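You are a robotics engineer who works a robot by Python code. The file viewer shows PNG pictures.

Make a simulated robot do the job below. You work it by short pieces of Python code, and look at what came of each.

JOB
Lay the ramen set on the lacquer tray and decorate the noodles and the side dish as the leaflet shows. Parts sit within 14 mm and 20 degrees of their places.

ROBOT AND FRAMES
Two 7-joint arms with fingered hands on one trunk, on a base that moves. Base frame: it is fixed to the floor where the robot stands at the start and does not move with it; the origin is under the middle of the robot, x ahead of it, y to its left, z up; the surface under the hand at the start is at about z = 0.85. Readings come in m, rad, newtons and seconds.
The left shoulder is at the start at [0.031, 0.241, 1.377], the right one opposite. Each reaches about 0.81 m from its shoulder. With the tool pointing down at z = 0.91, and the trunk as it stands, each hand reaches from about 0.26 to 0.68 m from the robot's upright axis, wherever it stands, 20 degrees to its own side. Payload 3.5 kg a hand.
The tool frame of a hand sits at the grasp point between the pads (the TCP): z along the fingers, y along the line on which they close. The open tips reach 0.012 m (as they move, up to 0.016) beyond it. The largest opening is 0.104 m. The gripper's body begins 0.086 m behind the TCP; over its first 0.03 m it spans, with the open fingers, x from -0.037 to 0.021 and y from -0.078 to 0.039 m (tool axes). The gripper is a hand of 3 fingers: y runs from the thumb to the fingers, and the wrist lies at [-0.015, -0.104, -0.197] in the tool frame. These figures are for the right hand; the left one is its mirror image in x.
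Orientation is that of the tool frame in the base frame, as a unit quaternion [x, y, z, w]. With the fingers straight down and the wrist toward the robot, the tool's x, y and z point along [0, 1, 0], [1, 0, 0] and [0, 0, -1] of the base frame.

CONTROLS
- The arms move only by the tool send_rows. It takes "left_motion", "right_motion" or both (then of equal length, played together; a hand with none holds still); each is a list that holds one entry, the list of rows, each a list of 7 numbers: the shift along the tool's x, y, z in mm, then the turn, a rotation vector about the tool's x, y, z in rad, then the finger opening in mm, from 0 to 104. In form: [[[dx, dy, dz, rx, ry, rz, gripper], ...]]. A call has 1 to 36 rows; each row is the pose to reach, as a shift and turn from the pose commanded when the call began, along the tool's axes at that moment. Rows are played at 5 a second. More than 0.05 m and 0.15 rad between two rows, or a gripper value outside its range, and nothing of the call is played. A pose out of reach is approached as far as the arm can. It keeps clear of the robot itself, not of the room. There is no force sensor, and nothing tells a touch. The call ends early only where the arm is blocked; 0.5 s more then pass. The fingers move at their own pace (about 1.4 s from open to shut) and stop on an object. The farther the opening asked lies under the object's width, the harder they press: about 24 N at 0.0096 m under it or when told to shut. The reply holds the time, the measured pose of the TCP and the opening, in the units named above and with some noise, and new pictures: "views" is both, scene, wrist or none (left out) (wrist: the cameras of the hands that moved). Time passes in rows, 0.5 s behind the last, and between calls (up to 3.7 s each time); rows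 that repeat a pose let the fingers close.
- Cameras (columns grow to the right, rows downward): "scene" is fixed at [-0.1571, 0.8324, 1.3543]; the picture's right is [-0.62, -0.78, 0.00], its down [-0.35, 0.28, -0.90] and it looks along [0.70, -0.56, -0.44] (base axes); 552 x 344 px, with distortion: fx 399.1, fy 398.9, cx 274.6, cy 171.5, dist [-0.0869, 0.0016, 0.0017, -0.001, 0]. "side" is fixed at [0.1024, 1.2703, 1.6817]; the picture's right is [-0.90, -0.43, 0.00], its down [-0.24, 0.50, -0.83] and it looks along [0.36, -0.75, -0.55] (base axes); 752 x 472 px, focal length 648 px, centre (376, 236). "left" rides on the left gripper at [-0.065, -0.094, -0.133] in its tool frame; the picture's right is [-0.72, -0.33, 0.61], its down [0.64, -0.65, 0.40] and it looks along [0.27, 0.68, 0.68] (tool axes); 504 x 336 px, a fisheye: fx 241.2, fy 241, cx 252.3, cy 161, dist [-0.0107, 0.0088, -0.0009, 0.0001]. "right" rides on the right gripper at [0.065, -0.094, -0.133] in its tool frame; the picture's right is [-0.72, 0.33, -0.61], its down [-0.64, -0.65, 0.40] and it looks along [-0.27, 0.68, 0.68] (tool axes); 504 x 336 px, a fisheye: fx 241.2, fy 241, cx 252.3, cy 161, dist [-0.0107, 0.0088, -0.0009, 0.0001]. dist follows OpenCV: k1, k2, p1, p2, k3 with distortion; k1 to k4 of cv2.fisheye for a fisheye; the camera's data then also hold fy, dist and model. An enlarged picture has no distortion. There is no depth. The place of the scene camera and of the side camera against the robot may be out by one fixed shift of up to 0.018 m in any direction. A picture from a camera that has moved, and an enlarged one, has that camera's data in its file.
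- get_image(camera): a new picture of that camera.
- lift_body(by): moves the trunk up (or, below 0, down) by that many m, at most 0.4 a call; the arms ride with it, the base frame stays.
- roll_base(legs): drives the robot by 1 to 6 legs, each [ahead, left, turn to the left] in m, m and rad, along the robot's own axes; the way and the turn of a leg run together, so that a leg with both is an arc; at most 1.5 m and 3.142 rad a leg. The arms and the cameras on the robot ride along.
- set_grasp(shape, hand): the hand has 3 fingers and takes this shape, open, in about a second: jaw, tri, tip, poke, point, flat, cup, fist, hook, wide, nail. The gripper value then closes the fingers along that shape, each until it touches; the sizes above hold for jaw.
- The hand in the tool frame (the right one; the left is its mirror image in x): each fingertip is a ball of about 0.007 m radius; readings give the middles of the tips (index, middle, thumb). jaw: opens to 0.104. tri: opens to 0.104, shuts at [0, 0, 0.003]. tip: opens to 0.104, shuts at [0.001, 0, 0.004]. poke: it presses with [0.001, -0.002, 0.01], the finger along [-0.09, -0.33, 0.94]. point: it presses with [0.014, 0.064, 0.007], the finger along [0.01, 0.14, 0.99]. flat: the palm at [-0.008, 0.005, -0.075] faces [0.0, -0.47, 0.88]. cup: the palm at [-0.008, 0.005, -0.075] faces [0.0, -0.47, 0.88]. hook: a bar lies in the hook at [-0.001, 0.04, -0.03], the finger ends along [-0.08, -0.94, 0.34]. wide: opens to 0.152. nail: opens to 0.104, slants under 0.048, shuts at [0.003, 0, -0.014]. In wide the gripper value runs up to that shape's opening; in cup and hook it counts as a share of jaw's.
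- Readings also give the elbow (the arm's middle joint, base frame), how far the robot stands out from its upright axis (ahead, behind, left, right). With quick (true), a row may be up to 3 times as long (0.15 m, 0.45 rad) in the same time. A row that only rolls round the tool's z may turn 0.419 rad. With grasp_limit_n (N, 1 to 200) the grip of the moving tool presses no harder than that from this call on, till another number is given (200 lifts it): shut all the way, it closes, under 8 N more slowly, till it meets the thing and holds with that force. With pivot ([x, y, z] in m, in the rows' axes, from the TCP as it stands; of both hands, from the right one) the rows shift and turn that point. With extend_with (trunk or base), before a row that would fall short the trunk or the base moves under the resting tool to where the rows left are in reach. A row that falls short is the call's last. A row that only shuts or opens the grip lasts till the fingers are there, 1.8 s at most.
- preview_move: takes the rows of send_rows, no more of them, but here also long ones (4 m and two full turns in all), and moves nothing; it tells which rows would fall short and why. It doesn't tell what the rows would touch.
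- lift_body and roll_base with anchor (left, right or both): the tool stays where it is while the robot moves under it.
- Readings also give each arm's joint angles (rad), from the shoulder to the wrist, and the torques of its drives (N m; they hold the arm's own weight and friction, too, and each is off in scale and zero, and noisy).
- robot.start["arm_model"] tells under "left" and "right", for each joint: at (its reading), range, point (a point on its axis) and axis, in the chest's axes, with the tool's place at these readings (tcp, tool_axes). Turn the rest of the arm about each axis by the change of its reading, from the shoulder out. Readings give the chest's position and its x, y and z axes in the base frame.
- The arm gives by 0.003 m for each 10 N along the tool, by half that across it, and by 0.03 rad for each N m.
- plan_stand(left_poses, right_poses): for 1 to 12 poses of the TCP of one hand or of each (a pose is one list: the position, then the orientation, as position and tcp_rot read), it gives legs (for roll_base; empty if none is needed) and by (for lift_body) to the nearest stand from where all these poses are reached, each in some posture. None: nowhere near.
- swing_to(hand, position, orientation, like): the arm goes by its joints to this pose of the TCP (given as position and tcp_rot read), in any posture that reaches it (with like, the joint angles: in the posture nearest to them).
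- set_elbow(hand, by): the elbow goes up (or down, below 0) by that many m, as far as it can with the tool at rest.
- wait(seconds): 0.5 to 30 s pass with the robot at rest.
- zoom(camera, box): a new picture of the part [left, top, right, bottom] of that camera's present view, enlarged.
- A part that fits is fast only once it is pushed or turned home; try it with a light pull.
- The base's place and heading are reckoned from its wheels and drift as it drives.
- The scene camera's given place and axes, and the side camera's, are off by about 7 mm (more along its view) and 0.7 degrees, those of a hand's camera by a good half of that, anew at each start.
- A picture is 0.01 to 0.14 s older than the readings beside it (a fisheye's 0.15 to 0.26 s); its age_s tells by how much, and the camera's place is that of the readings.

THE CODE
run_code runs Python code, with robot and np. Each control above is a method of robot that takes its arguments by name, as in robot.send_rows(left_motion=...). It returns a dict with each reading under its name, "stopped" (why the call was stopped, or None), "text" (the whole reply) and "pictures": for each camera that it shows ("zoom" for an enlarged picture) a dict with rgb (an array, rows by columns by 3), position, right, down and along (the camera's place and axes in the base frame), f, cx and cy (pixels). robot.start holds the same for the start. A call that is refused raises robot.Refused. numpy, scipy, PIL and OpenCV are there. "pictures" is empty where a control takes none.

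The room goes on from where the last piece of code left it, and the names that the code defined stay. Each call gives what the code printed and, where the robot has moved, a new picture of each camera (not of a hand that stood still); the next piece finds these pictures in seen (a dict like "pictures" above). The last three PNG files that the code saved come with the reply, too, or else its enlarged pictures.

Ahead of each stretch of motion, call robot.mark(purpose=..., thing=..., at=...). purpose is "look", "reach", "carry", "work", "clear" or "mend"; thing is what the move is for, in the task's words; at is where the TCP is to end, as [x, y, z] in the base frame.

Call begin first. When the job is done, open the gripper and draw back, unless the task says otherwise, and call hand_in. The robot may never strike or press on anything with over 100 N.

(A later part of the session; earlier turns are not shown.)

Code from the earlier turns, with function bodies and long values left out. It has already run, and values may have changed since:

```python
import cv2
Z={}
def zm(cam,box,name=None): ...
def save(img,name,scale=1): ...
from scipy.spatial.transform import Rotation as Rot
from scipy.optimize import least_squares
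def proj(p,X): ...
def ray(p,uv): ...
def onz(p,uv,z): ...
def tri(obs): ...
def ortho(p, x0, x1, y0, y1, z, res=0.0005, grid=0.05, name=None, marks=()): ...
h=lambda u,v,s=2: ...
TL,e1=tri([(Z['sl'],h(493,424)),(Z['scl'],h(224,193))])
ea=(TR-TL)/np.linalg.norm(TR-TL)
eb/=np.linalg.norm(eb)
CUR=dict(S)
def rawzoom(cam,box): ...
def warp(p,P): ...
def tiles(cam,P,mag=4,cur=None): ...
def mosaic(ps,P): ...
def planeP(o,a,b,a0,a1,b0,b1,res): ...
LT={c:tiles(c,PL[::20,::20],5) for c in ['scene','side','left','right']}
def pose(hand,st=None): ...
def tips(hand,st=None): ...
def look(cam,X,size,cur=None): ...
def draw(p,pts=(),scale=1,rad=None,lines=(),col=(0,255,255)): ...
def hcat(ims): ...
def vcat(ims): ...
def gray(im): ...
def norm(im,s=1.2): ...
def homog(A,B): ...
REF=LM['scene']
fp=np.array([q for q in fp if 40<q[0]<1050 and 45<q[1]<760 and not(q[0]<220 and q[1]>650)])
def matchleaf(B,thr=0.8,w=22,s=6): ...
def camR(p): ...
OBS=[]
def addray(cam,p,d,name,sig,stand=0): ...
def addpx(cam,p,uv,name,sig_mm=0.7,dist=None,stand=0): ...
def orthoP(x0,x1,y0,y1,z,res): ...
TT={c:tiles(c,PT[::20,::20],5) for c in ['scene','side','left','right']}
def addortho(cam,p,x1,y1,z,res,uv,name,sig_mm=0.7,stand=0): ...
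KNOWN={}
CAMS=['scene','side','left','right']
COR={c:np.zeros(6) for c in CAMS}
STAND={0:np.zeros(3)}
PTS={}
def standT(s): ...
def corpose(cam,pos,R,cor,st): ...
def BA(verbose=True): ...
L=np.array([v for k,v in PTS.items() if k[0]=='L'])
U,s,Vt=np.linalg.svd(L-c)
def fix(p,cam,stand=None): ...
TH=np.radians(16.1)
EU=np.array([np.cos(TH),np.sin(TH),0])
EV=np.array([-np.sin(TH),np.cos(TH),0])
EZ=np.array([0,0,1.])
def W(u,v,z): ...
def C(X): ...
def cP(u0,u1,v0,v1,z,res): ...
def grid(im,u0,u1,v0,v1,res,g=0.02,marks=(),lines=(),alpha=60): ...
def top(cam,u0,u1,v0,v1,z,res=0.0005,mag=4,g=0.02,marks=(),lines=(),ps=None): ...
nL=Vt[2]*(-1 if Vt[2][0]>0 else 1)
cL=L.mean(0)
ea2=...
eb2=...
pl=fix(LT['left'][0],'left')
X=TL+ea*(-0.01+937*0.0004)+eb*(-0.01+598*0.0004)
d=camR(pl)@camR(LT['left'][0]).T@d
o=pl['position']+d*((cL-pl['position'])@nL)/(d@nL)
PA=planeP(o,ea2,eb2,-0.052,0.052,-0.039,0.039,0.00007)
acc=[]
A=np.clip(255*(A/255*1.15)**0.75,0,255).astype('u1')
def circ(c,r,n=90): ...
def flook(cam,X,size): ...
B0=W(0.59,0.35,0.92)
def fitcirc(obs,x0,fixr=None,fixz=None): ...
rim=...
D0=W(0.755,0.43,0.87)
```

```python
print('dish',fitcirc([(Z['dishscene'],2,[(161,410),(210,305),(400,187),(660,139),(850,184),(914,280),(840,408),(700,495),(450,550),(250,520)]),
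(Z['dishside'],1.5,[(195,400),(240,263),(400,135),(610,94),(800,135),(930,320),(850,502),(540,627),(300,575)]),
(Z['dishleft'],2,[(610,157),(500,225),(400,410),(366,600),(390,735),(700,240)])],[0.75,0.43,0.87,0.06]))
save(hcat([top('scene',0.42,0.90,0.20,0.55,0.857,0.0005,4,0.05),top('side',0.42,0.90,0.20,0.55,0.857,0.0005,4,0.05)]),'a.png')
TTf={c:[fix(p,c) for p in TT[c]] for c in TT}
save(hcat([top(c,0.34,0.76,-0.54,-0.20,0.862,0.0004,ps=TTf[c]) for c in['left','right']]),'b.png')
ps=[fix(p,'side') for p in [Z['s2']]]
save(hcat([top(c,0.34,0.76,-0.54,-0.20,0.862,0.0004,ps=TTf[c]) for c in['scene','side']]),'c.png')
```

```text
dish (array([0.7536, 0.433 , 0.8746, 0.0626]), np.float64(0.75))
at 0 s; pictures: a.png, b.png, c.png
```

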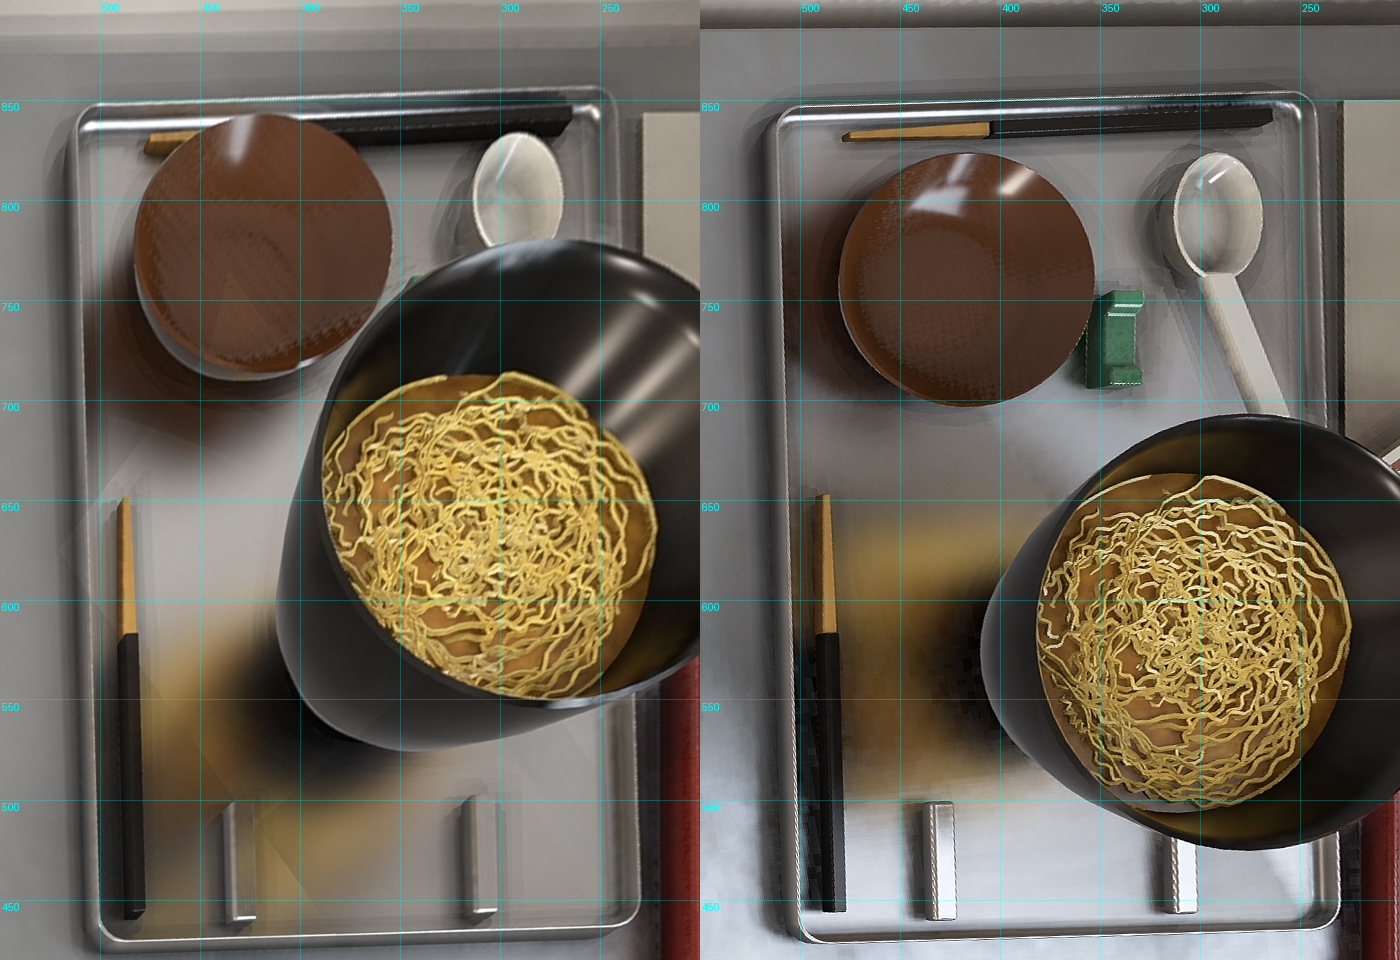

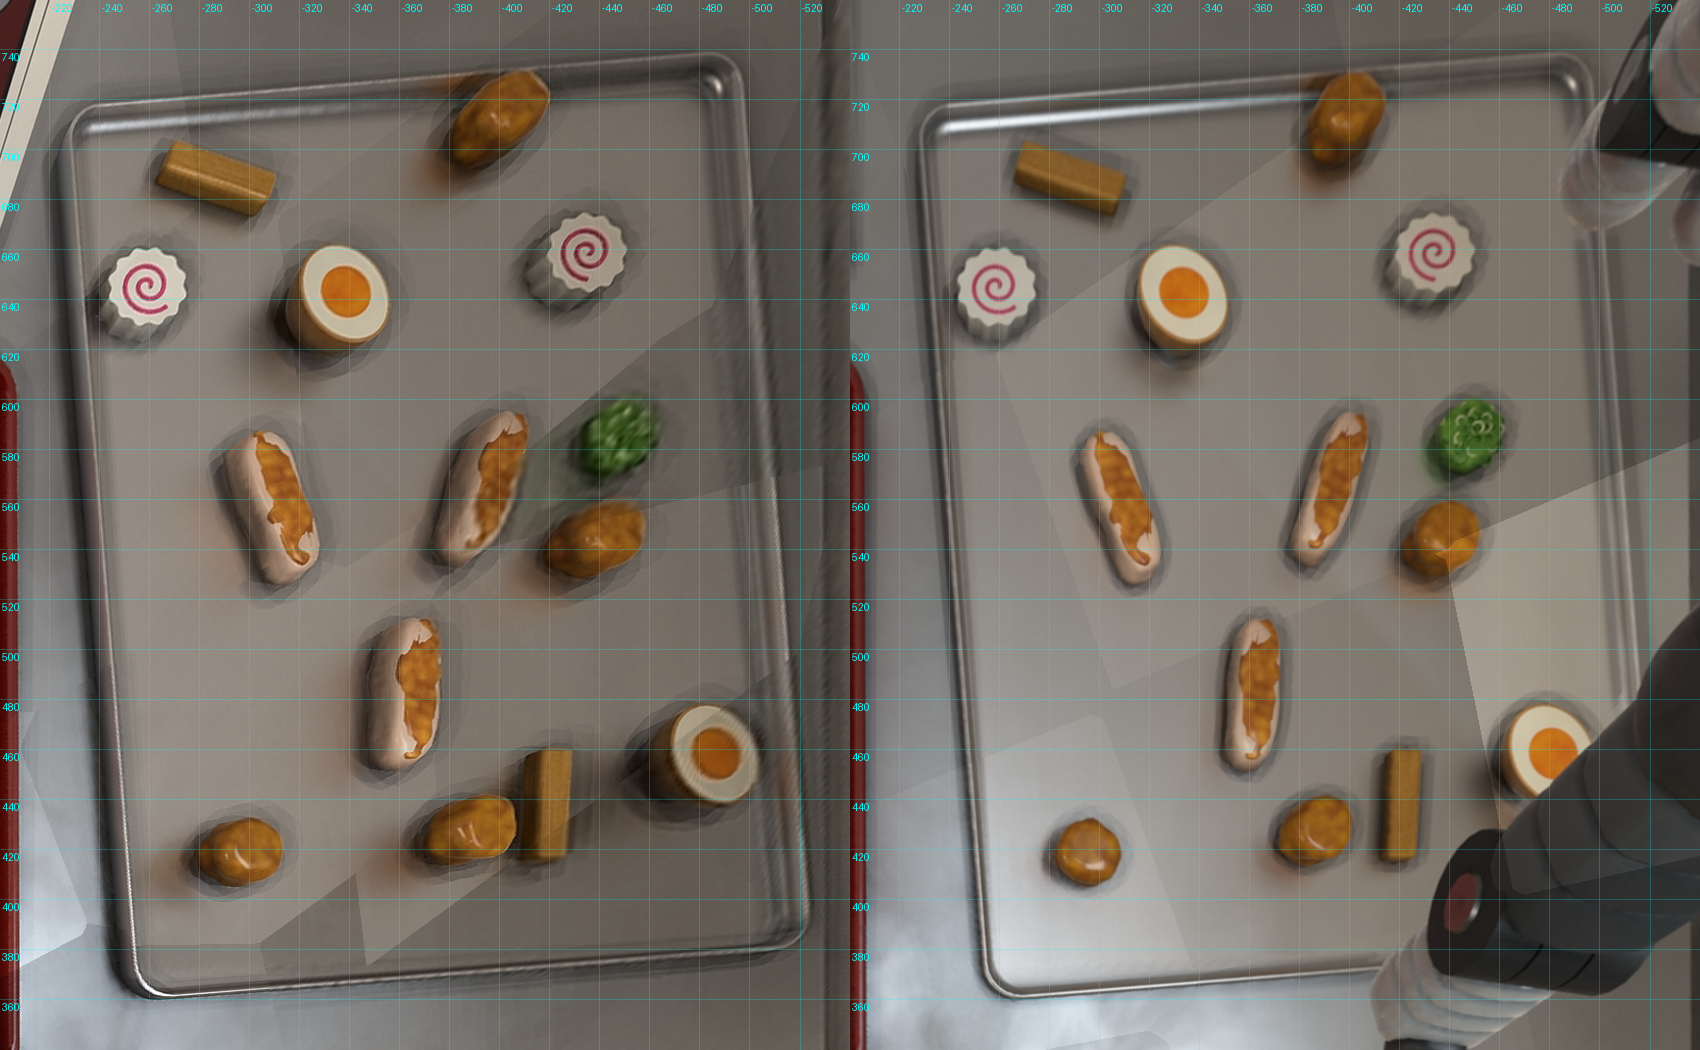

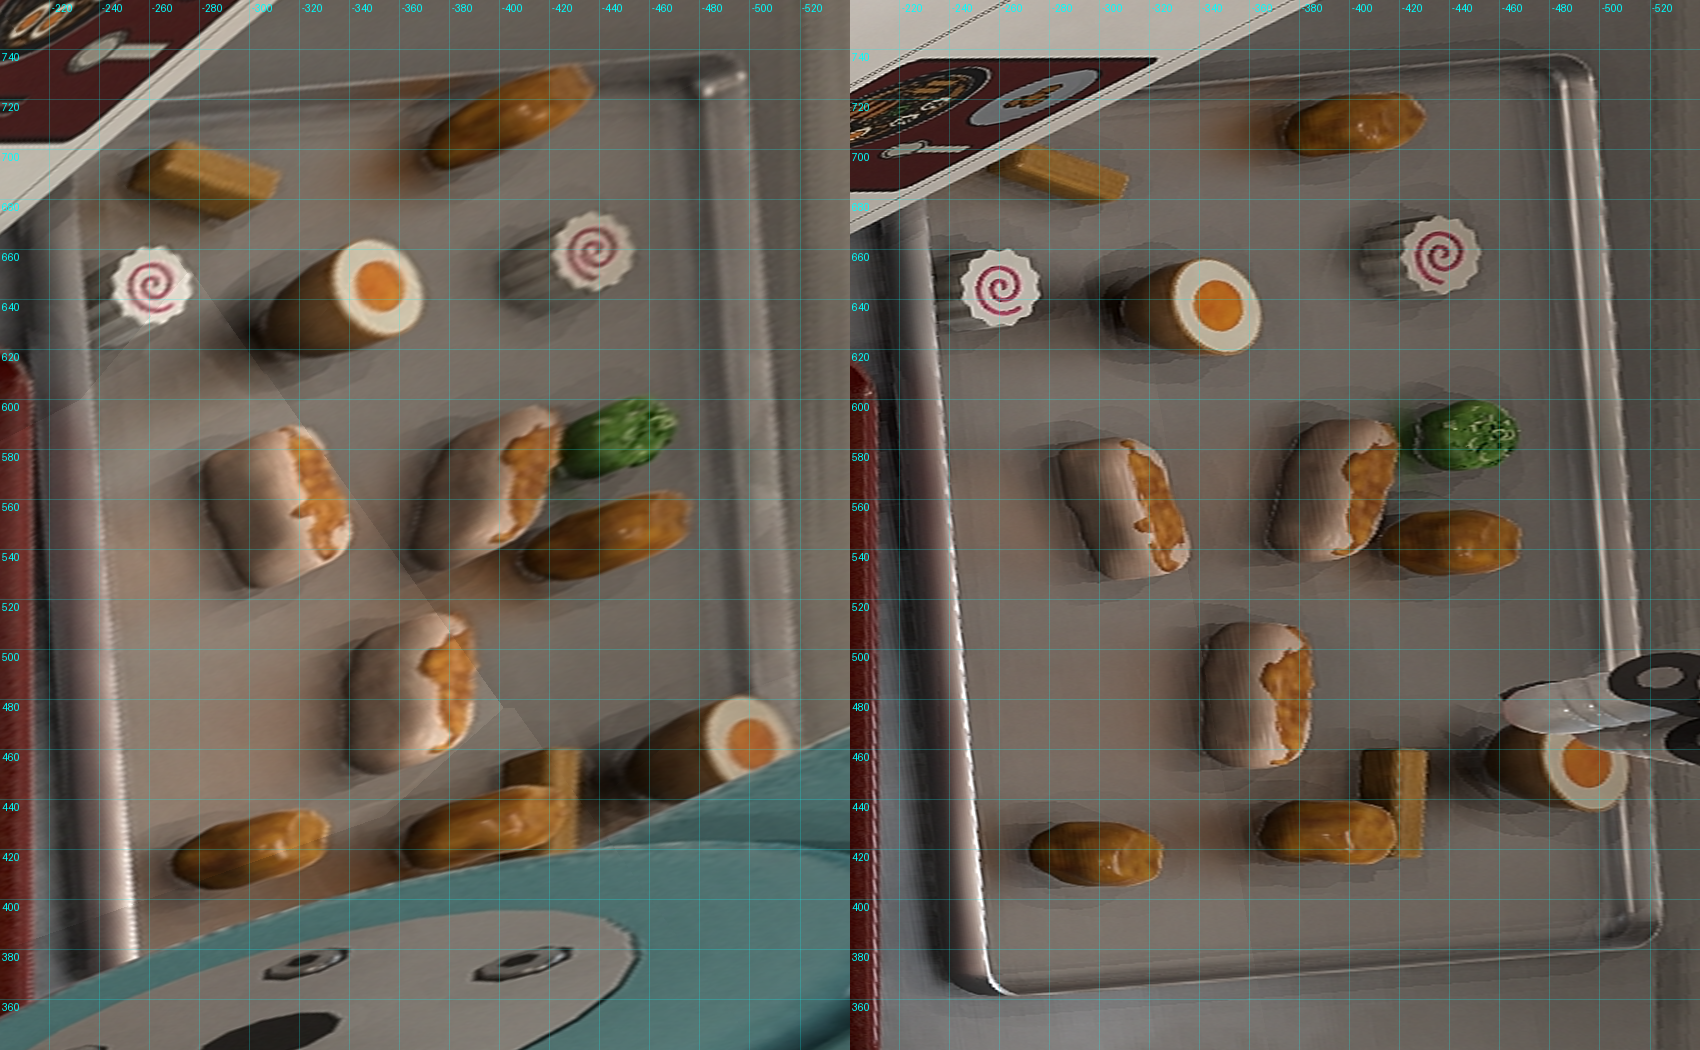

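```python
AM=robot.start['arm_model']
def fk(hand,q):
    m=AM[hand];R=np.eye(3);t=np.zeros(3);pts=[];axs=[]
    for i in range(7):
        a=np.array(m['axis'][i]);a=a/np.linalg.norm(a);p=np.array(m['point'][i])
        pts.append(R@p+t);axs.append(R@a)
        Q=Rot.from_rotvec(a*(q[i]-m['at'][i])).as_matrix();t=t+R@(p-Q@p);R=R@Q
    return R@np.array(m['tcp'])+t,R@np.array(m['tool_axes']).T,np.array(pts),np.array(axs)
for hnd in['left','right']:
    p,R,P,A=fk(hnd,AM[hnd]['at'])
    print(hnd,np.linalg.norm(P[3]-P[1]),np.linalg.norm(P[5]-P[3]),np.linalg.norm(P[6]-P[5]),R.T@(P[5]-p),R.T@(P[6]-p),R.T@A[6])
R0=np.array([[0,1,0],[1,0,0],[0,0,-1.]]).T
def ori(yaw=0,pitch=0,roll=0):
    # degrees; yaw about vertical from the counter's depth axis; pitch>0: finger tips lean forward (toward tool y); roll about tool y
    return Rot.from_euler('z',TH+np.radians(yaw)).as_matrix()@R0@Rot.from_euler('x',-np.radians(pitch)).as_matrix()@Rot.from_euler('y',np.radians(roll)).as_matrix()
def pq(p,R): return list(map(float,p))+list(map(float,Rot.from_matrix(R).as_quat()))
print(np.round(ori(0,30)[:,2],2))
def ps_(**k):
    r=robot.plan_stand(**k);print(r['text'])
ps_(left_poses=[pq(W(0.754,0.433,0.86),ori(0))])
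ps_(left_poses=[pq(W(0.754,0.433,0.86),ori(0)),pq(W(0.535,-0.117,0.86),ori(-60))])
ps_(left_poses=[pq(W(0.838,0.36,0.86),ori(0))])
ps_(left_poses=[pq(W(0.571,0.364+.09,0.92),ori(-90,28)),pq(W(0.505,0.088+.09,0.92),ori(-90,28))],right_poses=[pq(W(0.571,0.364-.09,0.92),ori(90,28)),pq(W(0.505,0.088-.09,0.92),ori(90,28))])
ps_(right_poses=[pq(W(0.71,-0.39,0.86),ori(0)),pq(W(0.5,0.14,0.92),ori(0))])
```

```text
left 0.30299902640107607 0.27985187153206603 0.05498881704492286 [ 0.01513276 -0.10436668 -0.19719737] [ 0.0150984 -0.0713052 -0.1532593] [ 2.49308270e-05 -6.01792392e-01 -7.98620761e-01]
right 0.30296390874161894 0.27990812778481444 0.05498881704492286 [-0.0151     -0.10439507 -0.19725065] [-0.0151     -0.07135075 -0.15329882] [0.         0.60176724 0.79865504]
[ 0.48  0.14 -0.87]
legs: [[0.0, 0.075, 0.0]]
by: -0.4
legs: [[0.0, 0.075, 0.0]]
by: -0.4
legs: [[0.0, 0.15, 0.0], [0.0, 0.0, -0.524]]
by: -0.3
legs: [[-0.075, 0.225, 0.0], [0.0, 0.0, 0.262]]
by: -0.4
legs: [[0.0, 0.0, 0.524]]
by: -0.4
at 0 s; pictures: scene, side
```

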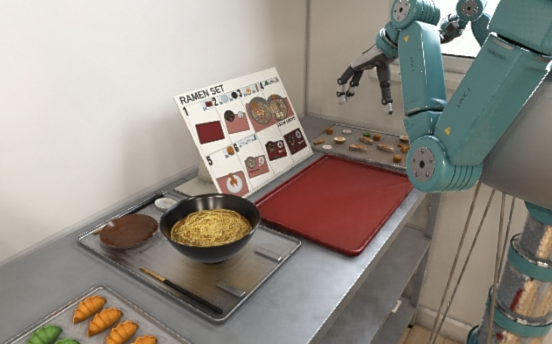

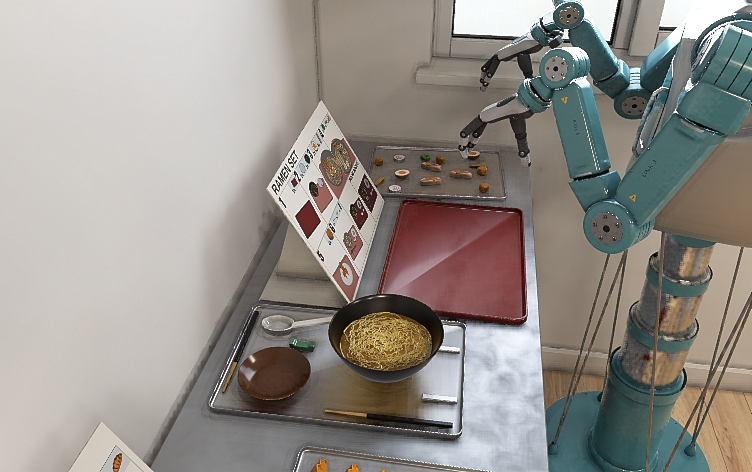

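```python
Z['sill_s']=fix(rawzoom('side',[400,0,640,150]),'side');save(Z['sill_s']['rgb'],'a.png',1.5)
Z['sill_c']=fix(rawzoom('scene',[290,0,552,165]),'scene');save(Z['sill_c']['rgb'],'b.png',2)
Z['base_s']=fix(rawzoom('side',[450,200,752,472]),'side');save(Z['base_s']['rgb'],'c.png',1.5)
```

```text
at 0 s; pictures: a.png, b.png, c.png
```

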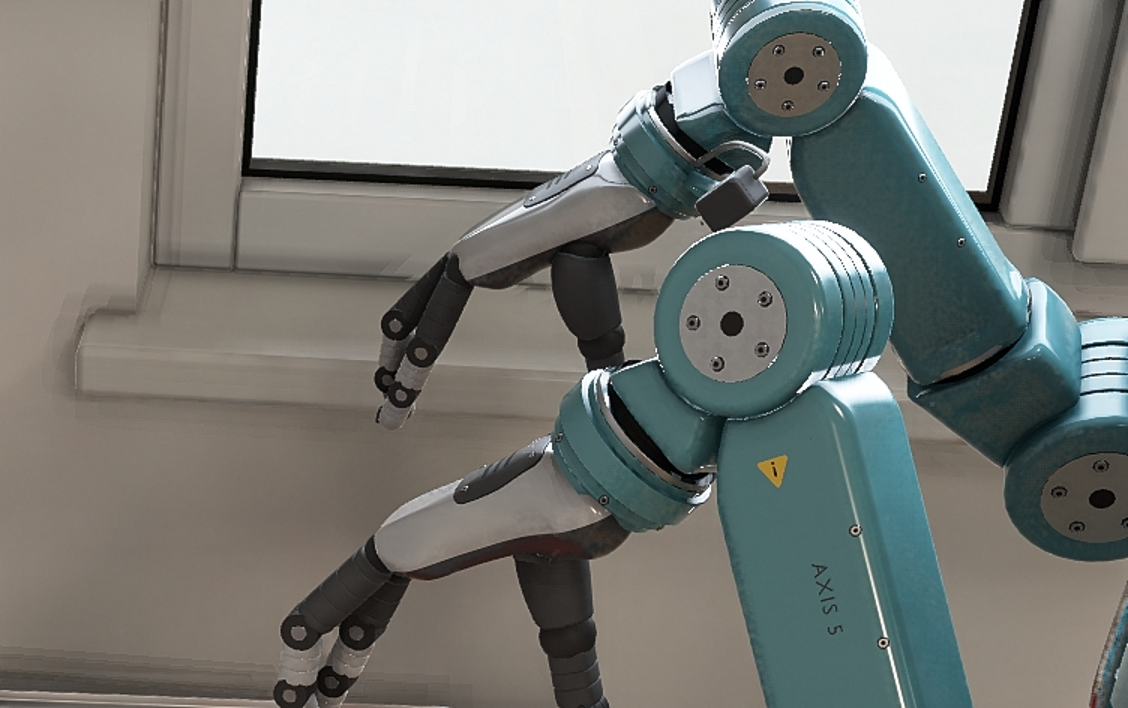

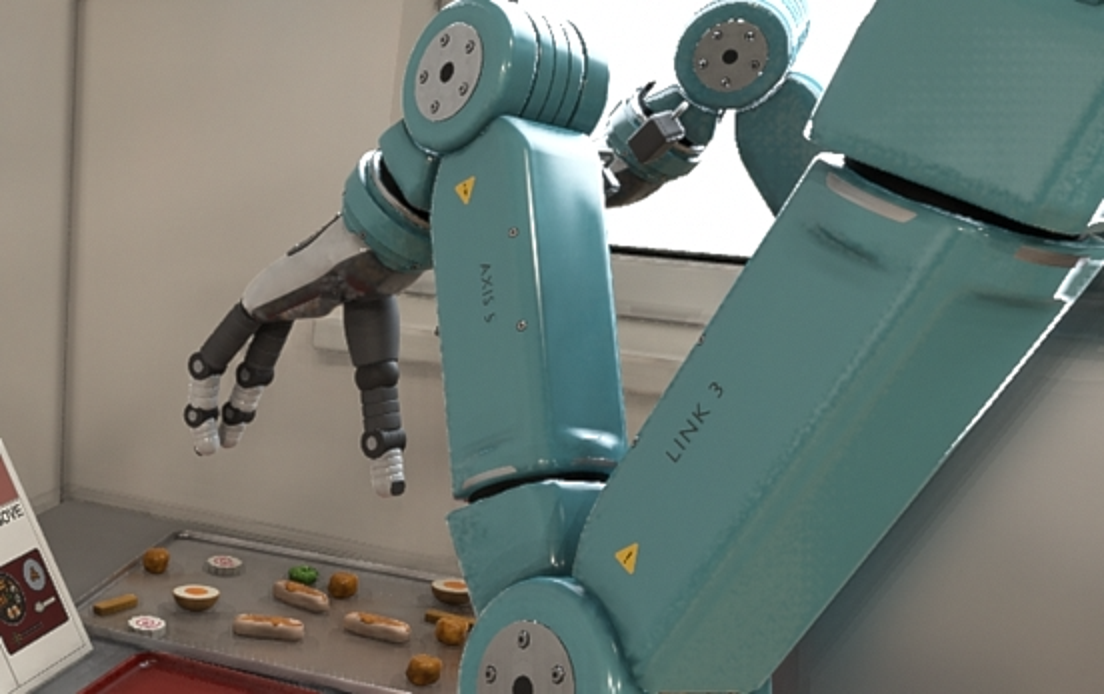

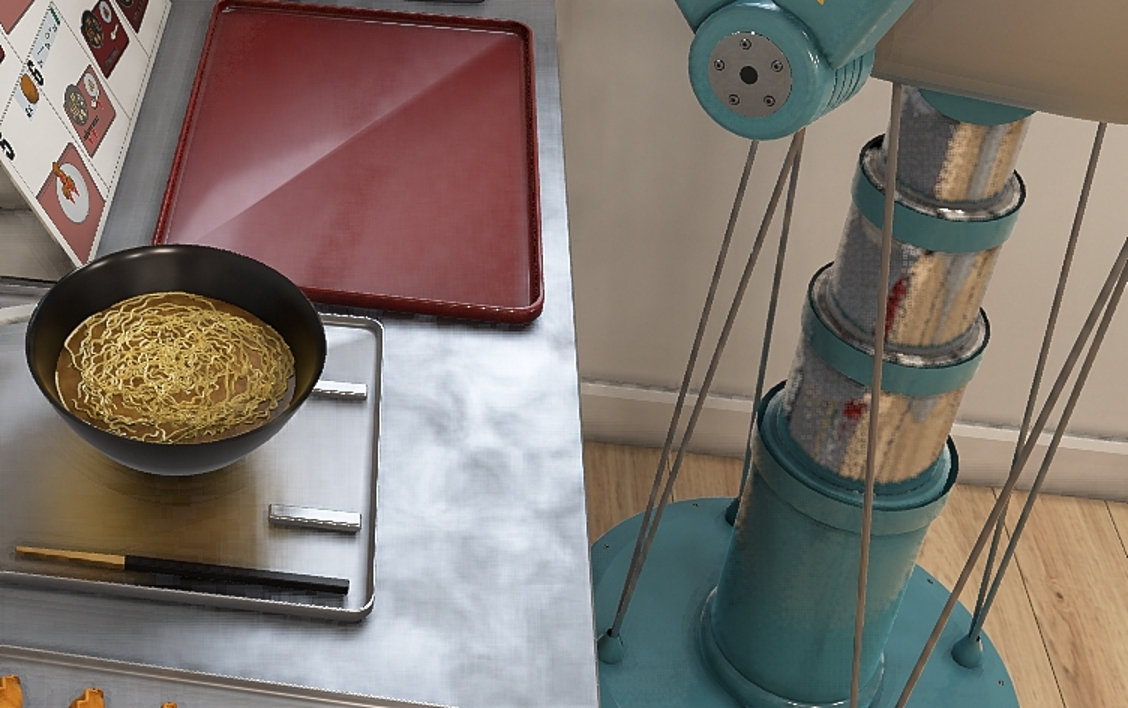

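```python
print('sill',[ (np.round(C(X),3),e) for X,e in [tri([(Z['sill_s'],h(78,392,1.5)),(Z['sill_c'],h(314,346))])]])
print('corner',[ (np.round(C(X),3),e) for X,e in [tri([(fix(Z['lt'],'left'),h(133,672)),(Z['sill_c'],h(62,499)),(fix(Z['rt'],'right'),h(908,168))])]])
def rows_from(p0,R0_,poses,grips):
    out=[]
    for (p,R),g in zip(poses,grips):
        out.append(list(map(float,np.r_[R0_.T@(p-p0)*1e3,Rot.from_matrix(R0_.T@R).as_rotvec(),g])))
    return out
p0,Rl=pose('left')
for x in np.arange(0.56,0.95,0.03):
    r=robot.preview_move(left_motion=[rows_from(p0,Rl,[(np.array([x,0.225,0.86]),R0)],[100])])
    print(round(x,2),r['text'].replace('\n',' | '))
    print('    ',robot.plan_stand(left_poses=[pq([x,0.225,0.86],R0)])['text'].replace('\n',' | '))
```

```text
sill [(array([ 0.624, -0.512,  1.053]), array([1., 1.]))]
corner [(array([ 0.906, -0.555,  0.845]), array([2.5, 2.1, 4.1]))]
0.56 every row is in reach | left fingertips at the last pose, as now bent (base frame): [[0.618, 0.22, 0.858], [0.619, 0.237, 0.857], [0.501, 0.226, 0.859]]
     legs: [] | by: -0.1
0.59 every row is in reach | left fingertips at the last pose, as now bent (base frame): [[0.648, 0.22, 0.858], [0.649, 0.237, 0.857], [0.531, 0.226, 0.859]]
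     legs: [] | by: -0.2
0.62 every row is in reach | left fingertips at the last pose, as now bent (base frame): [[0.678, 0.22, 0.858], [0.679, 0.237, 0.857], [0.561, 0.226, 0.859]]
     legs: [] | by: -0.2
0.65 left hand would fall short: row 1 (row 1: the arm is stretched; short by 0.024 m and 0.0 rad; the last pose is in reach with the trunk moved by -0.15 m; with extend_with the robot looks for a place from which the rows are in reach) | left fingertips at the last pose, as now bent (base frame): [[0.708, 0.22, 0.858], [0.709, 0.237, 0.857], [0.591, 0.226, 0.859]]
     legs: [] | by: -0.3
0.68 left hand would fall short: row 1 (row 1: the arm is stretched; short by 0.051 m and 0.0 rad; the last pose is in reach with the trunk moved by -0.2 m; with extend_with the robot looks for a place from which the rows are in reach) | left fingertips at the last pose, as now bent (base frame): [[0.738, 0.22, 0.858], [0.739, 0.237, 0.857], [0.621, 0.226, 0.859]]
     legs: [] | by: -0.3
0.71 left hand would fall short: row 1 (row 1: the arm is stretched; short by 0.078 m and 0.0 rad; the last pose is in reach with the trunk moved by -0.25 m; with extend_with the robot looks for a place from which the rows are in reach) | left fingertips at the last pose, as now bent (base frame): [[0.768, 0.22, 0.858], [0.769, 0.237, 0.857], [0.651, 0.226, 0.859]]
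     legs: [] | by: -0.4
0.74 left hand would fall short: row 1 (row 1: the arm is stretched; short by 0.105 m and 0.0 rad; the last pose is in reach with the trunk moved by -0.3 m; with extend_with the robot looks for a place from which the rows are in reach) | left fingertips at the last pose, as now bent (base frame): [[0.798, 0.22, 0.858], [0.799, 0.237, 0.857], [0.681, 0.226, 0.859]]
     legs: [[0.0, 0.0, -0.262]] | by: -0.3
0.77 left hand would fall short: row 1 (row 1: the arm is stretched; short by 0.133 m and 0.0 rad; the last pose is in reach with the trunk moved by -0.35 m; with extend_with the robot looks for a place from which the rows are in reach) | left fingertips at the last pose, as now bent (base frame): [[0.828, 0.22, 0.858], [0.829, 0.237, 0.856], [0.711, 0.226, 0.859]]
     legs: [[0.0, 0.0, -0.262]] | by: -0.4
0.8 left hand would fall short: row 1 (row 1: the arm is stretched; short by 0.158 m and 0.0 rad; the last pose is in reach with the trunk moved by -0.45 m; with extend_with the robot looks for a place from which the rows are in reach) | left fingertips at the last pose, as now bent (base frame): [[0.858, 0.22, 0.858], [0.859, 0.237, 0.856], [0.741, 0.226, 0.859]]
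     legs: [[0.0, 0.0, -0.524]] | by: -0.4
0.83 left hand would fall short: row 1 (row 1: the arm is stretched; short by 0.186 m and 0.0 rad; the last pose is in reach with the trunk moved by -0.4 m; with extend_with the robot looks for a place from which the rows are in reach) | left fingertips at the last pose, as now bent (base frame): [[0.888, 0.22, 0.857], [0.889, 0.237, 0.856], [0.771, 0.226, 0.859]]
     legs: [[0.0, 0.075, 0.0], [0.0, 0.0, -0.524]] | by: -0.4
0.86 left hand would fall short: row 1 (row 1: the arm is stretched; short by 0.213 m and 0.0 rad; no clear posture reaches the last pose from here; it does with the base 0.2 m ahead and 0.0 to the left and the trunk moved by -0.15; with extend_with the robot looks for a place from which the rows are in reach) | left fingertips at the last pose, as now bent (base frame): [[0.918, 0.22, 0.857], [0.919, 0.237, 0.856], [0.801, 0.226, 0.859]]
     legs: [[0.0, 0.075, 0.0], [0.0, 0.0, -0.524]] | by: -0.4
0.89 left hand would fall short: row 1 (row 1: the arm is stretched; short by 0.241 m and 0.0 rad; no clear posture reaches the last pose from here; it does with the base 0.2 m ahead and 0.0 to the left and the trunk moved by -0.3; with extend_with the robot looks for a place from which the rows are in reach) | left fingertips at the last pose, as now bent (base frame): [[0.948, 0.22, 0.857], [0.949, 0.237, 0.856], [0.831, 0.226, 0.859]]
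     legs: [[0.0, 0.075, 0.0], [0.0, 0.0, -0.524]] | by: -0.4
0.92 left hand would fall short: row 1 (row 1: the arm is stretched; short by 0.269 m and 0.0 rad; no clear posture reaches the last pose from here; it does with the base 0.2 m ahead and 0.0 to the left and the trunk moved by -0.3; with extend_with the robot looks for a place from which the rows are in reach) | left fingertips at the last pose, as now bent (base frame): [[0.978, 0.22, 0.857], [0.979, 0.237, 0.856], [0.861, 0.226, 0.858]]
     legs: [[0.0, 0.15, 0.0], [0.0, 0.0, -1.047]] | by: -0.4
at 0 s; pictures: scene, side
```

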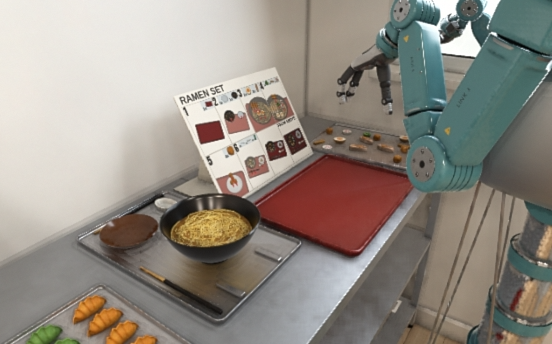

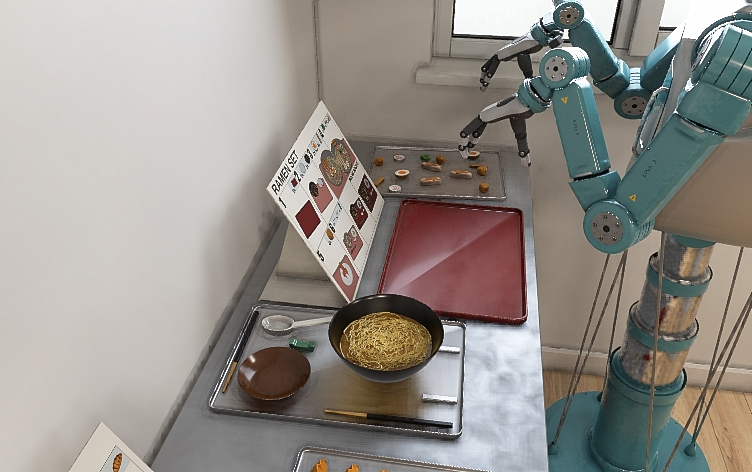

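```python
ims=[top(c,0.46,0.68,0.254,0.474,0.911,0.0004,5,0) for c in['side','left']]
save(hcat(ims+[cv2.resize(A[120:798,145:823],(550,550))]),'a.png')
X=TL+ea*(-0.01+810*0.0004)+eb*(-0.01+240*0.0004);d=X-LT['left'][0]['position'];d=camR(pl)@camR(LT['left'][0]).T@d
o34=pl['position']+d*((cL-pl['position'])@nL)/(d@nL)
P34=planeP(o34,ea2,eb2,-0.105,0.105,-0.07,0.07,0.00013)
save(mosaic([fix(p,'left') for p in tiles('left',P34[::20,::20],6,fix(CUR['left'],'left'))],P34),'b.png')
save(hcat([top('left',0.62,0.68,-0.285,-0.23,0.863,0.00012,6,0),top('left',0.63,0.69,-0.46,-0.405,0.863,0.00012,6,0),cv2.resize(A[340:570,560:750],(413,500),interpolation=cv2.INTER_CUBIC)]),'c.png')
```

```text
Traceback (most recent call last):
  File "code21", line 3, in <module>
    save(hcat(ims+[cv2.resize(A[120:798,145:823],(550,550))]),'a.png')
                   ~~~~~~~~~~^^^^^^^^^^^^^^^^^^^^^^^^^^^^^^
cv2.error: OpenCV(4.12.0) /io/opencv/modules/imgproc/src/resize.cpp:4208: error: (-215:Assertion failed) !ssize.empty() in function 'resize'
at 0 s; pictures: 200_zoom.png, 201_zoom.png, 202_zoom.png
```

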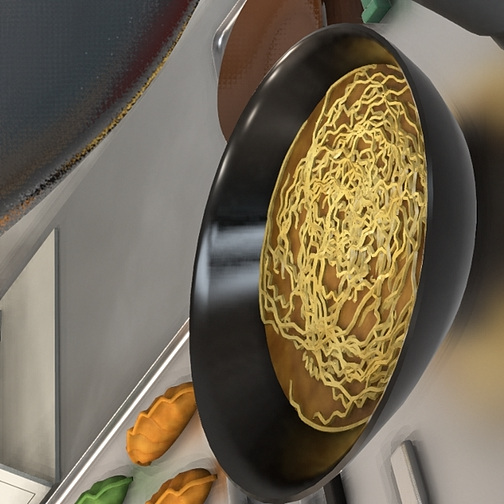

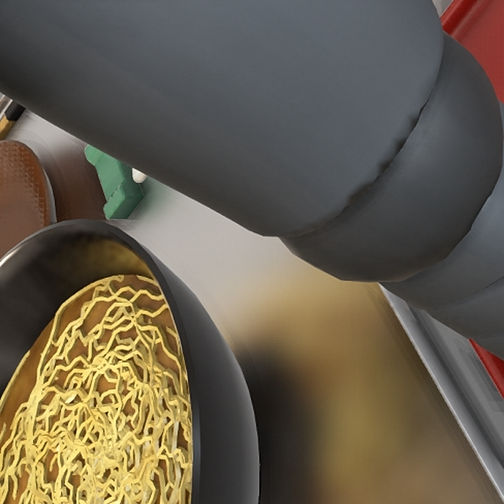

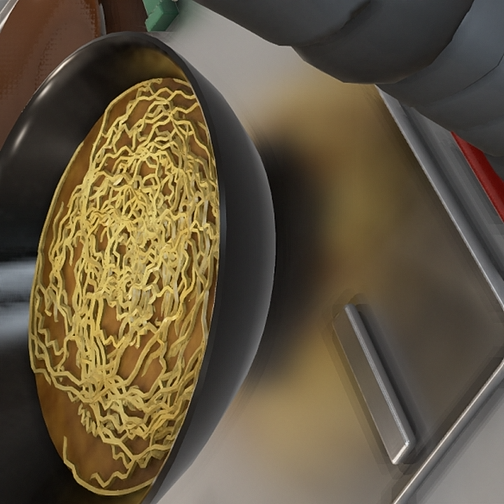

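```python
LEAF=np.clip(255*(np.mean(acc,0)/255*1.15)**0.75,0,255).astype('u1')
save(hcat(ims+[cv2.resize(LEAF[120:798,145:823],(550,550))]),'a.png')
X=TL+ea*(-0.01+810*0.0004)+eb*(-0.01+240*0.0004);d=X-LT['left'][0]['position'];d=camR(pl)@camR(LT['left'][0]).T@d
o34=pl['position']+d*((cL-pl['position'])@nL)/(d@nL)
P34=planeP(o34,ea2,eb2,-0.105,0.105,-0.07,0.07,0.00013)
save(mosaic([fix(p,'left') for p in tiles('left',P34[::20,::20],6,fix(CUR['left'],'left'))],P34),'b.png')
save(hcat([top('left',0.62,0.68,-0.285,-0.23,0.863,0.00012,6,0),top('left',0.63,0.69,-0.46,-0.405,0.863,0.00012,6,0),cv2.resize(LEAF[340:570,560:750],(413,500),interpolation=cv2.INTER_CUBIC)]),'c.png')
```

```text
at 0 s; pictures: a.png, b.png, c.png
```

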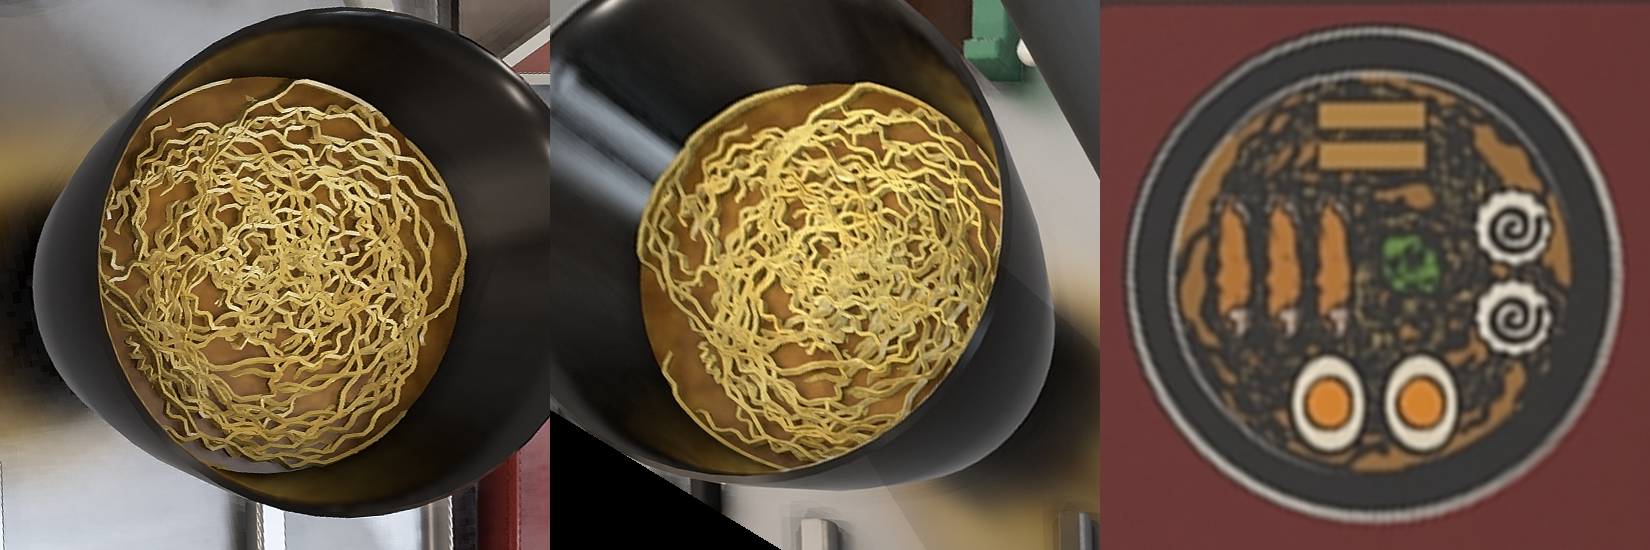

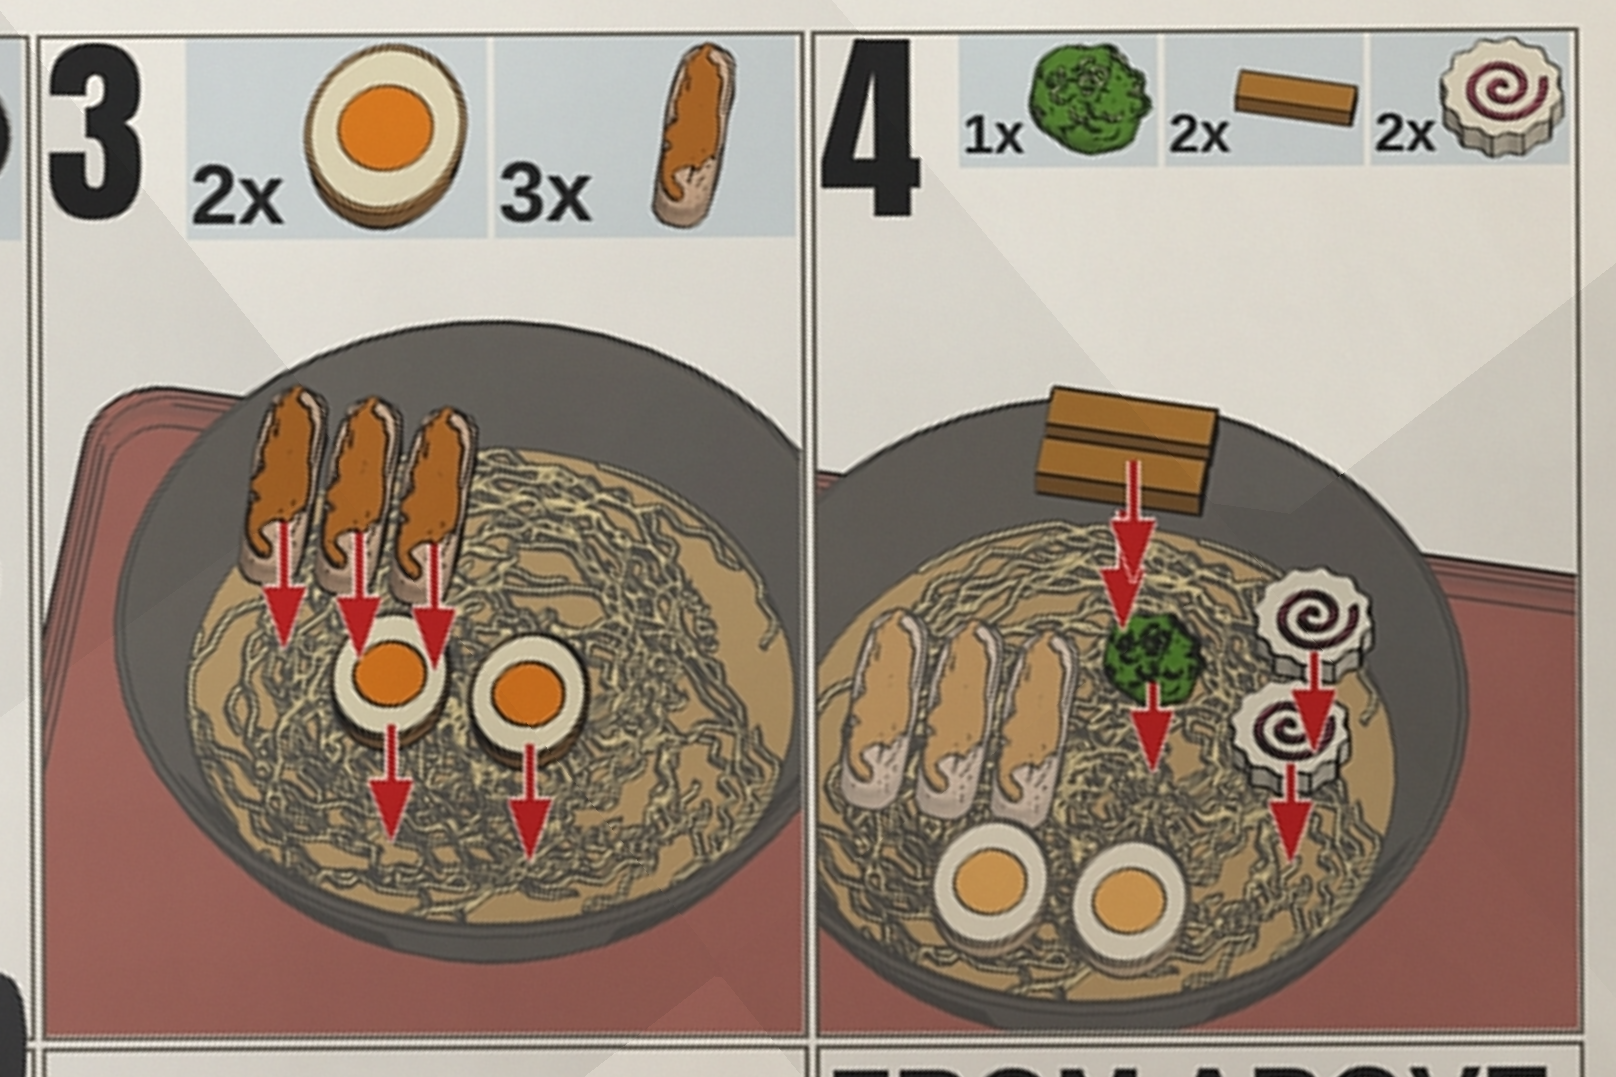

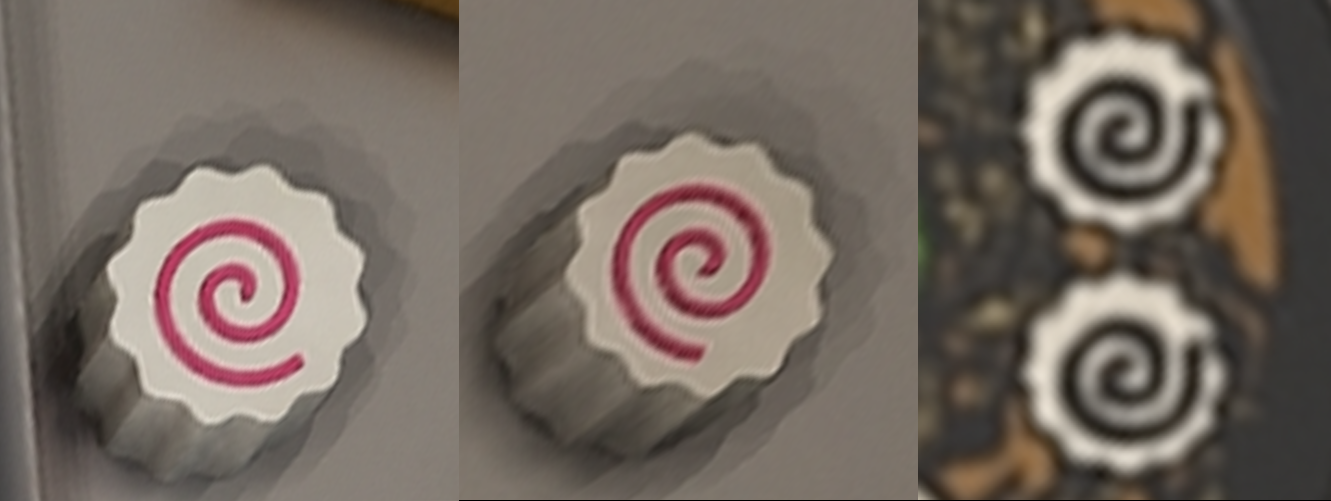

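```python
g=gray(REF).astype(float)
def linefit(y0,xs,hw=5):
    o=[]
    for x in xs:
        pr=g[y0-hw:y0+hw+1,x-6:x+7].mean(1);w=np.clip(np.percentile(pr,85)-pr-4,0,None);o.append((w*np.arange(y0-hw,y0+hw+1)).sum()/w.sum())
    return np.array(o)
xs=np.array([100,130,160,320,830,900,950,1000]);yt=linefit(112,[100,130,160,322,585,835],3);yb=linefit(771,[300,400,500,600,700,850,950,1020],4);print(yt.round(2),yb.round(2))
idx=[i for i in range(len(fp)) if 'L%d'%i in PTS]
LL=np.array([PTS['L%d'%i] for i in idx]);ab=np.c_[(LL-cL)@ea2,(LL-cL)@eb2]
Hh,_=cv2.findHomography(fp[idx].astype('f4'),(ab*1000).astype('f4'))
def hp(x,y):
    q=Hh@[x,y,1];return q[:2]/q[2]
a=np.array([hp(x,y) for x,y in zip([100,130,160,322,585,835],yt)]);b=np.array([hp(x,y) for x,y in zip([300,400,500,600,700,850,950,1020],yb)])
sl=[np.polyfit(a[:,0],a[:,1],1)[0],np.polyfit(b[:,0],b[:,1],1)[0]];print(np.degrees(sl))
s=np.mean(sl);iL=idx[int(np.argmin(ab[:,0]))];iR=idx[int(np.argmax(ab[:,0]))]
da=ab[:,0].max()-ab[:,0].min()
dz=(PTS['L%d'%iR]-PTS['L%d'%iL])[2]-s*da*eb2[2]
DZ=[('L%d'%iR,'L%d'%iL,dz,0.00015),('narA','narB',0,0.0004),('eggA','eggB',0,0.0008)]
print(DZ,(PTS['L%d'%iR]-PTS['L%d'%iL])[2])
import inspect
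def BA(verbose=True):
    from collections import Counter
    cnt=Counter(o[5] for o in OBS);obs=[o for o in OBS if cnt[o[5]]>1 or o[5] in KNOWN]
    names=sorted({o[5] for o in obs if o[5] not in KNOWN});ni={n:i for i,n in enumerate(names)}
    sts=sorted({o[1] for o in obs}-{0});si={s:i for i,s in enumerate(sts)}
    X0=[]
    for n in names:
        A=np.zeros((3,3));b=np.zeros(3)
        for o in obs:
            if o[5]==n:
                pos,R=corpose(o[0],o[2],o[3],COR[o[0]],STAND.get(o[1],np.zeros(3)));d=R@o[4];M=np.eye(3)-np.outer(d,d);A+=M;b+=M@pos
        X0.append(PTS[n] if n in PTS else np.linalg.solve(A+1e-9*np.eye(3),b))
    ci=np.array([CAMS.index(o[0]) for o in obs]);sx=np.array([si[o[1]]+1 if (o[1] and o[0] in('left','right')) else 0 for o in obs])
    # each hand picture gets a small pose error of its own
    keys=[(o[0],)+tuple(np.round(o[2],4)) if o[0] in('left','right') and o[5] not in KNOWN else None for o in obs]
    uk=sorted({k for k in keys if k});vi=np.array([uk.index(k)+1 if k else 0 for k in keys]);nv=len(uk)
    P=np.array([o[2] for o in obs]);Rs=np.array([o[3] for o in obs]);D=np.array([o[4] for o in obs]);sg=np.array([o[6] for o in obs])
    E1=np.cross(D,[0.03,1,0.02]);E1/=np.linalg.norm(E1,axis=1)[:,None];E2=np.cross(D,E1)
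    pi=np.array([ni.get(o[5],-1) for o in obs]);K=np.array([KNOWN.get(o[5],np.zeros(3)) for o in obs])
    pr=np.array([[.012]*3+[.012]*3]*2+[[.003]*3+[.005]*3]*2)
    ns=len(sts);o1=24+3*ns;o2=o1+6*nv
    def f(x):
        c=x[:24].reshape(4,6);s=np.vstack([np.zeros(3),x[24:o1].reshape(-1,3)]);V=np.vstack([np.zeros(6),x[o1:o2].reshape(-1,6)]);X=x[o2:].reshape(-1,3)
        Wp=np.where((pi>=0)[:,None],X[pi],K)
        ss=s[sx];w=Wp-np.c_[ss[:,:2],np.zeros(len(ss))];cs,sn=np.cos(ss[:,2]),np.sin(ss[:,2])
        w=np.c_[cs*w[:,0]+sn*w[:,1],-sn*w[:,0]+cs*w[:,1],w[:,2]]
        v=np.einsum('nji,nj->ni',Rs,w-P)-c[ci,:3]-V[vi,:3]
        v=np.einsum('nji,nj->ni',Rot.from_rotvec(c[:,3:]).as_matrix()[ci],v);v=v-np.cross(V[vi,3:],v);v/=np.linalg.norm(v,axis=1)[:,None]
        return np.r_[(v*E1).sum(1)/sg,(v*E2).sum(1)/sg,(c/pr).ravel(),(s[1:]/[.03,.03,.04]).ravel(),(V[1:]/VS).ravel(),[(X[ni[a]][2]-X[ni[b]][2]-d)/s_ for a,b,d,s_ in DZ]]
    x0=np.r_[np.concatenate([COR[c] for c in CAMS]),np.array([STAND.get(s,np.zeros(3)) for s in sts]).ravel(),np.zeros(6*nv),np.ravel(X0)]
    sol=least_squares(f,x0,loss='soft_l1',f_scale=2,x_scale=0.001,max_nfev=40);x=sol.x
    sd=np.sqrt(np.diag(np.linalg.inv(sol.jac.T@sol.jac+1e-6*np.eye(len(x)))))
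    for i,c in enumerate(CAMS):
        COR[c]=x[6*i:6*i+6]
        if verbose:print(c,np.round(COR[c][:3]*1e3,1),np.round(np.degrees(COR[c][3:]),2),'sd',np.round(sd[6*i:6*i+3]*1e3,1),np.round(np.degrees(sd[6*i+3:6*i+6]),2))
    for s,i in si.items():
        STAND[s]=x[24+3*i:27+3*i]
        if verbose:print('stand',s,np.round(STAND[s]*1e3,1),'sd',np.round(sd[24+3*i:27+3*i]*1e3,1))
    for n,i in ni.items():PTS[n]=x[o2+3*i:o2+3+3*i]
    if verbose:
        for k,v in zip(uk,x[o1:o2].reshape(-1,6)):print('  view',k[0],np.round(k[1:],2),np.round(v*1e3,1))
    r=f(x);n=len(obs);e=np.hypot(r[:n],r[n:2*n])
    if verbose:print('rms',np.sqrt((e**2).mean()).round(2),[(obs[i][0],obs[i][5],float(round(e[i],1))) for i in np.argsort(-e)[:6]])
VS=np.array([.0005]*3+[.0012]*3)
BA()
for n in PTS:
    if n[0] not in 'Lk':print(n,np.round(C(PTS[n]),4))
```

```text
[112.02 112.01 112.04 112.04 112.11 112.13] [771.67 771.75 771.73 771.82 771.75 772.1  772.16 772.02]
[-0.30549867 -0.31405817]
[('L41', 'L7', np.float64(-0.042982589708143525), 0.00015), ('narA', 'narB', 0, 0.0004), ('eggA', 'eggB', 0, 0.0008)] -0.04114176289175342
scene [ 0.9 -9.6  3.2] [0.48 0.16 0.19] sd [2.1 1.7 2.7] [0.12 0.12 0.13]
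side [ 3.2 -5.8 -3.3] [-0.02 -0.11  0.07] sd [3.  1.9 3.7] [0.08 0.13 0.15]
left [-0.2 -2.7  2.5] [ 0.08  0.22 -0.44] sd [0.8 0.8 0.9] [0.16 0.16 0.12]
right [ 0.4  0.5 -0.9] [ 0.01 -0.14 -0.05] sd [0.7 0.8 1. ] [0.17 0.13 0.12]
  view left [0.29 0.08 1.25] [-0.   0.  -0.1  0.   0.1 -0.3]
  view right [ 0.36 -0.12  1.26] [-0.   0.4 -0.1 -0.4 -0.2 -0.1]
rms 0.37 [('side', 'right0', 2.1), ('left', 'left2', 2.0), ('side', 'eggB', 1.9), ('scene', 'left0', 1.2), ('left', 'left1', 1.2), ('scene', 'left1', 1.1)]
b1f [0.4997 0.427  0.8559]
b1n [0.4415 0.4308 0.8592]
b2n [0.4445 0.3072 0.856 ]
cAb [0.4462 0.4826 0.8578]
cAm [0.5851 0.4852 0.8573]
cAt [0.6534 0.4871 0.8566]
eggA [ 0.6365 -0.3309  0.8693]
eggB [ 0.4553 -0.4746  0.8696]
narA [ 0.6457 -0.2582  0.8618]
narB [ 0.6588 -0.433   0.8618]
at 0 s; pictures: none, as the robot has not moved
```

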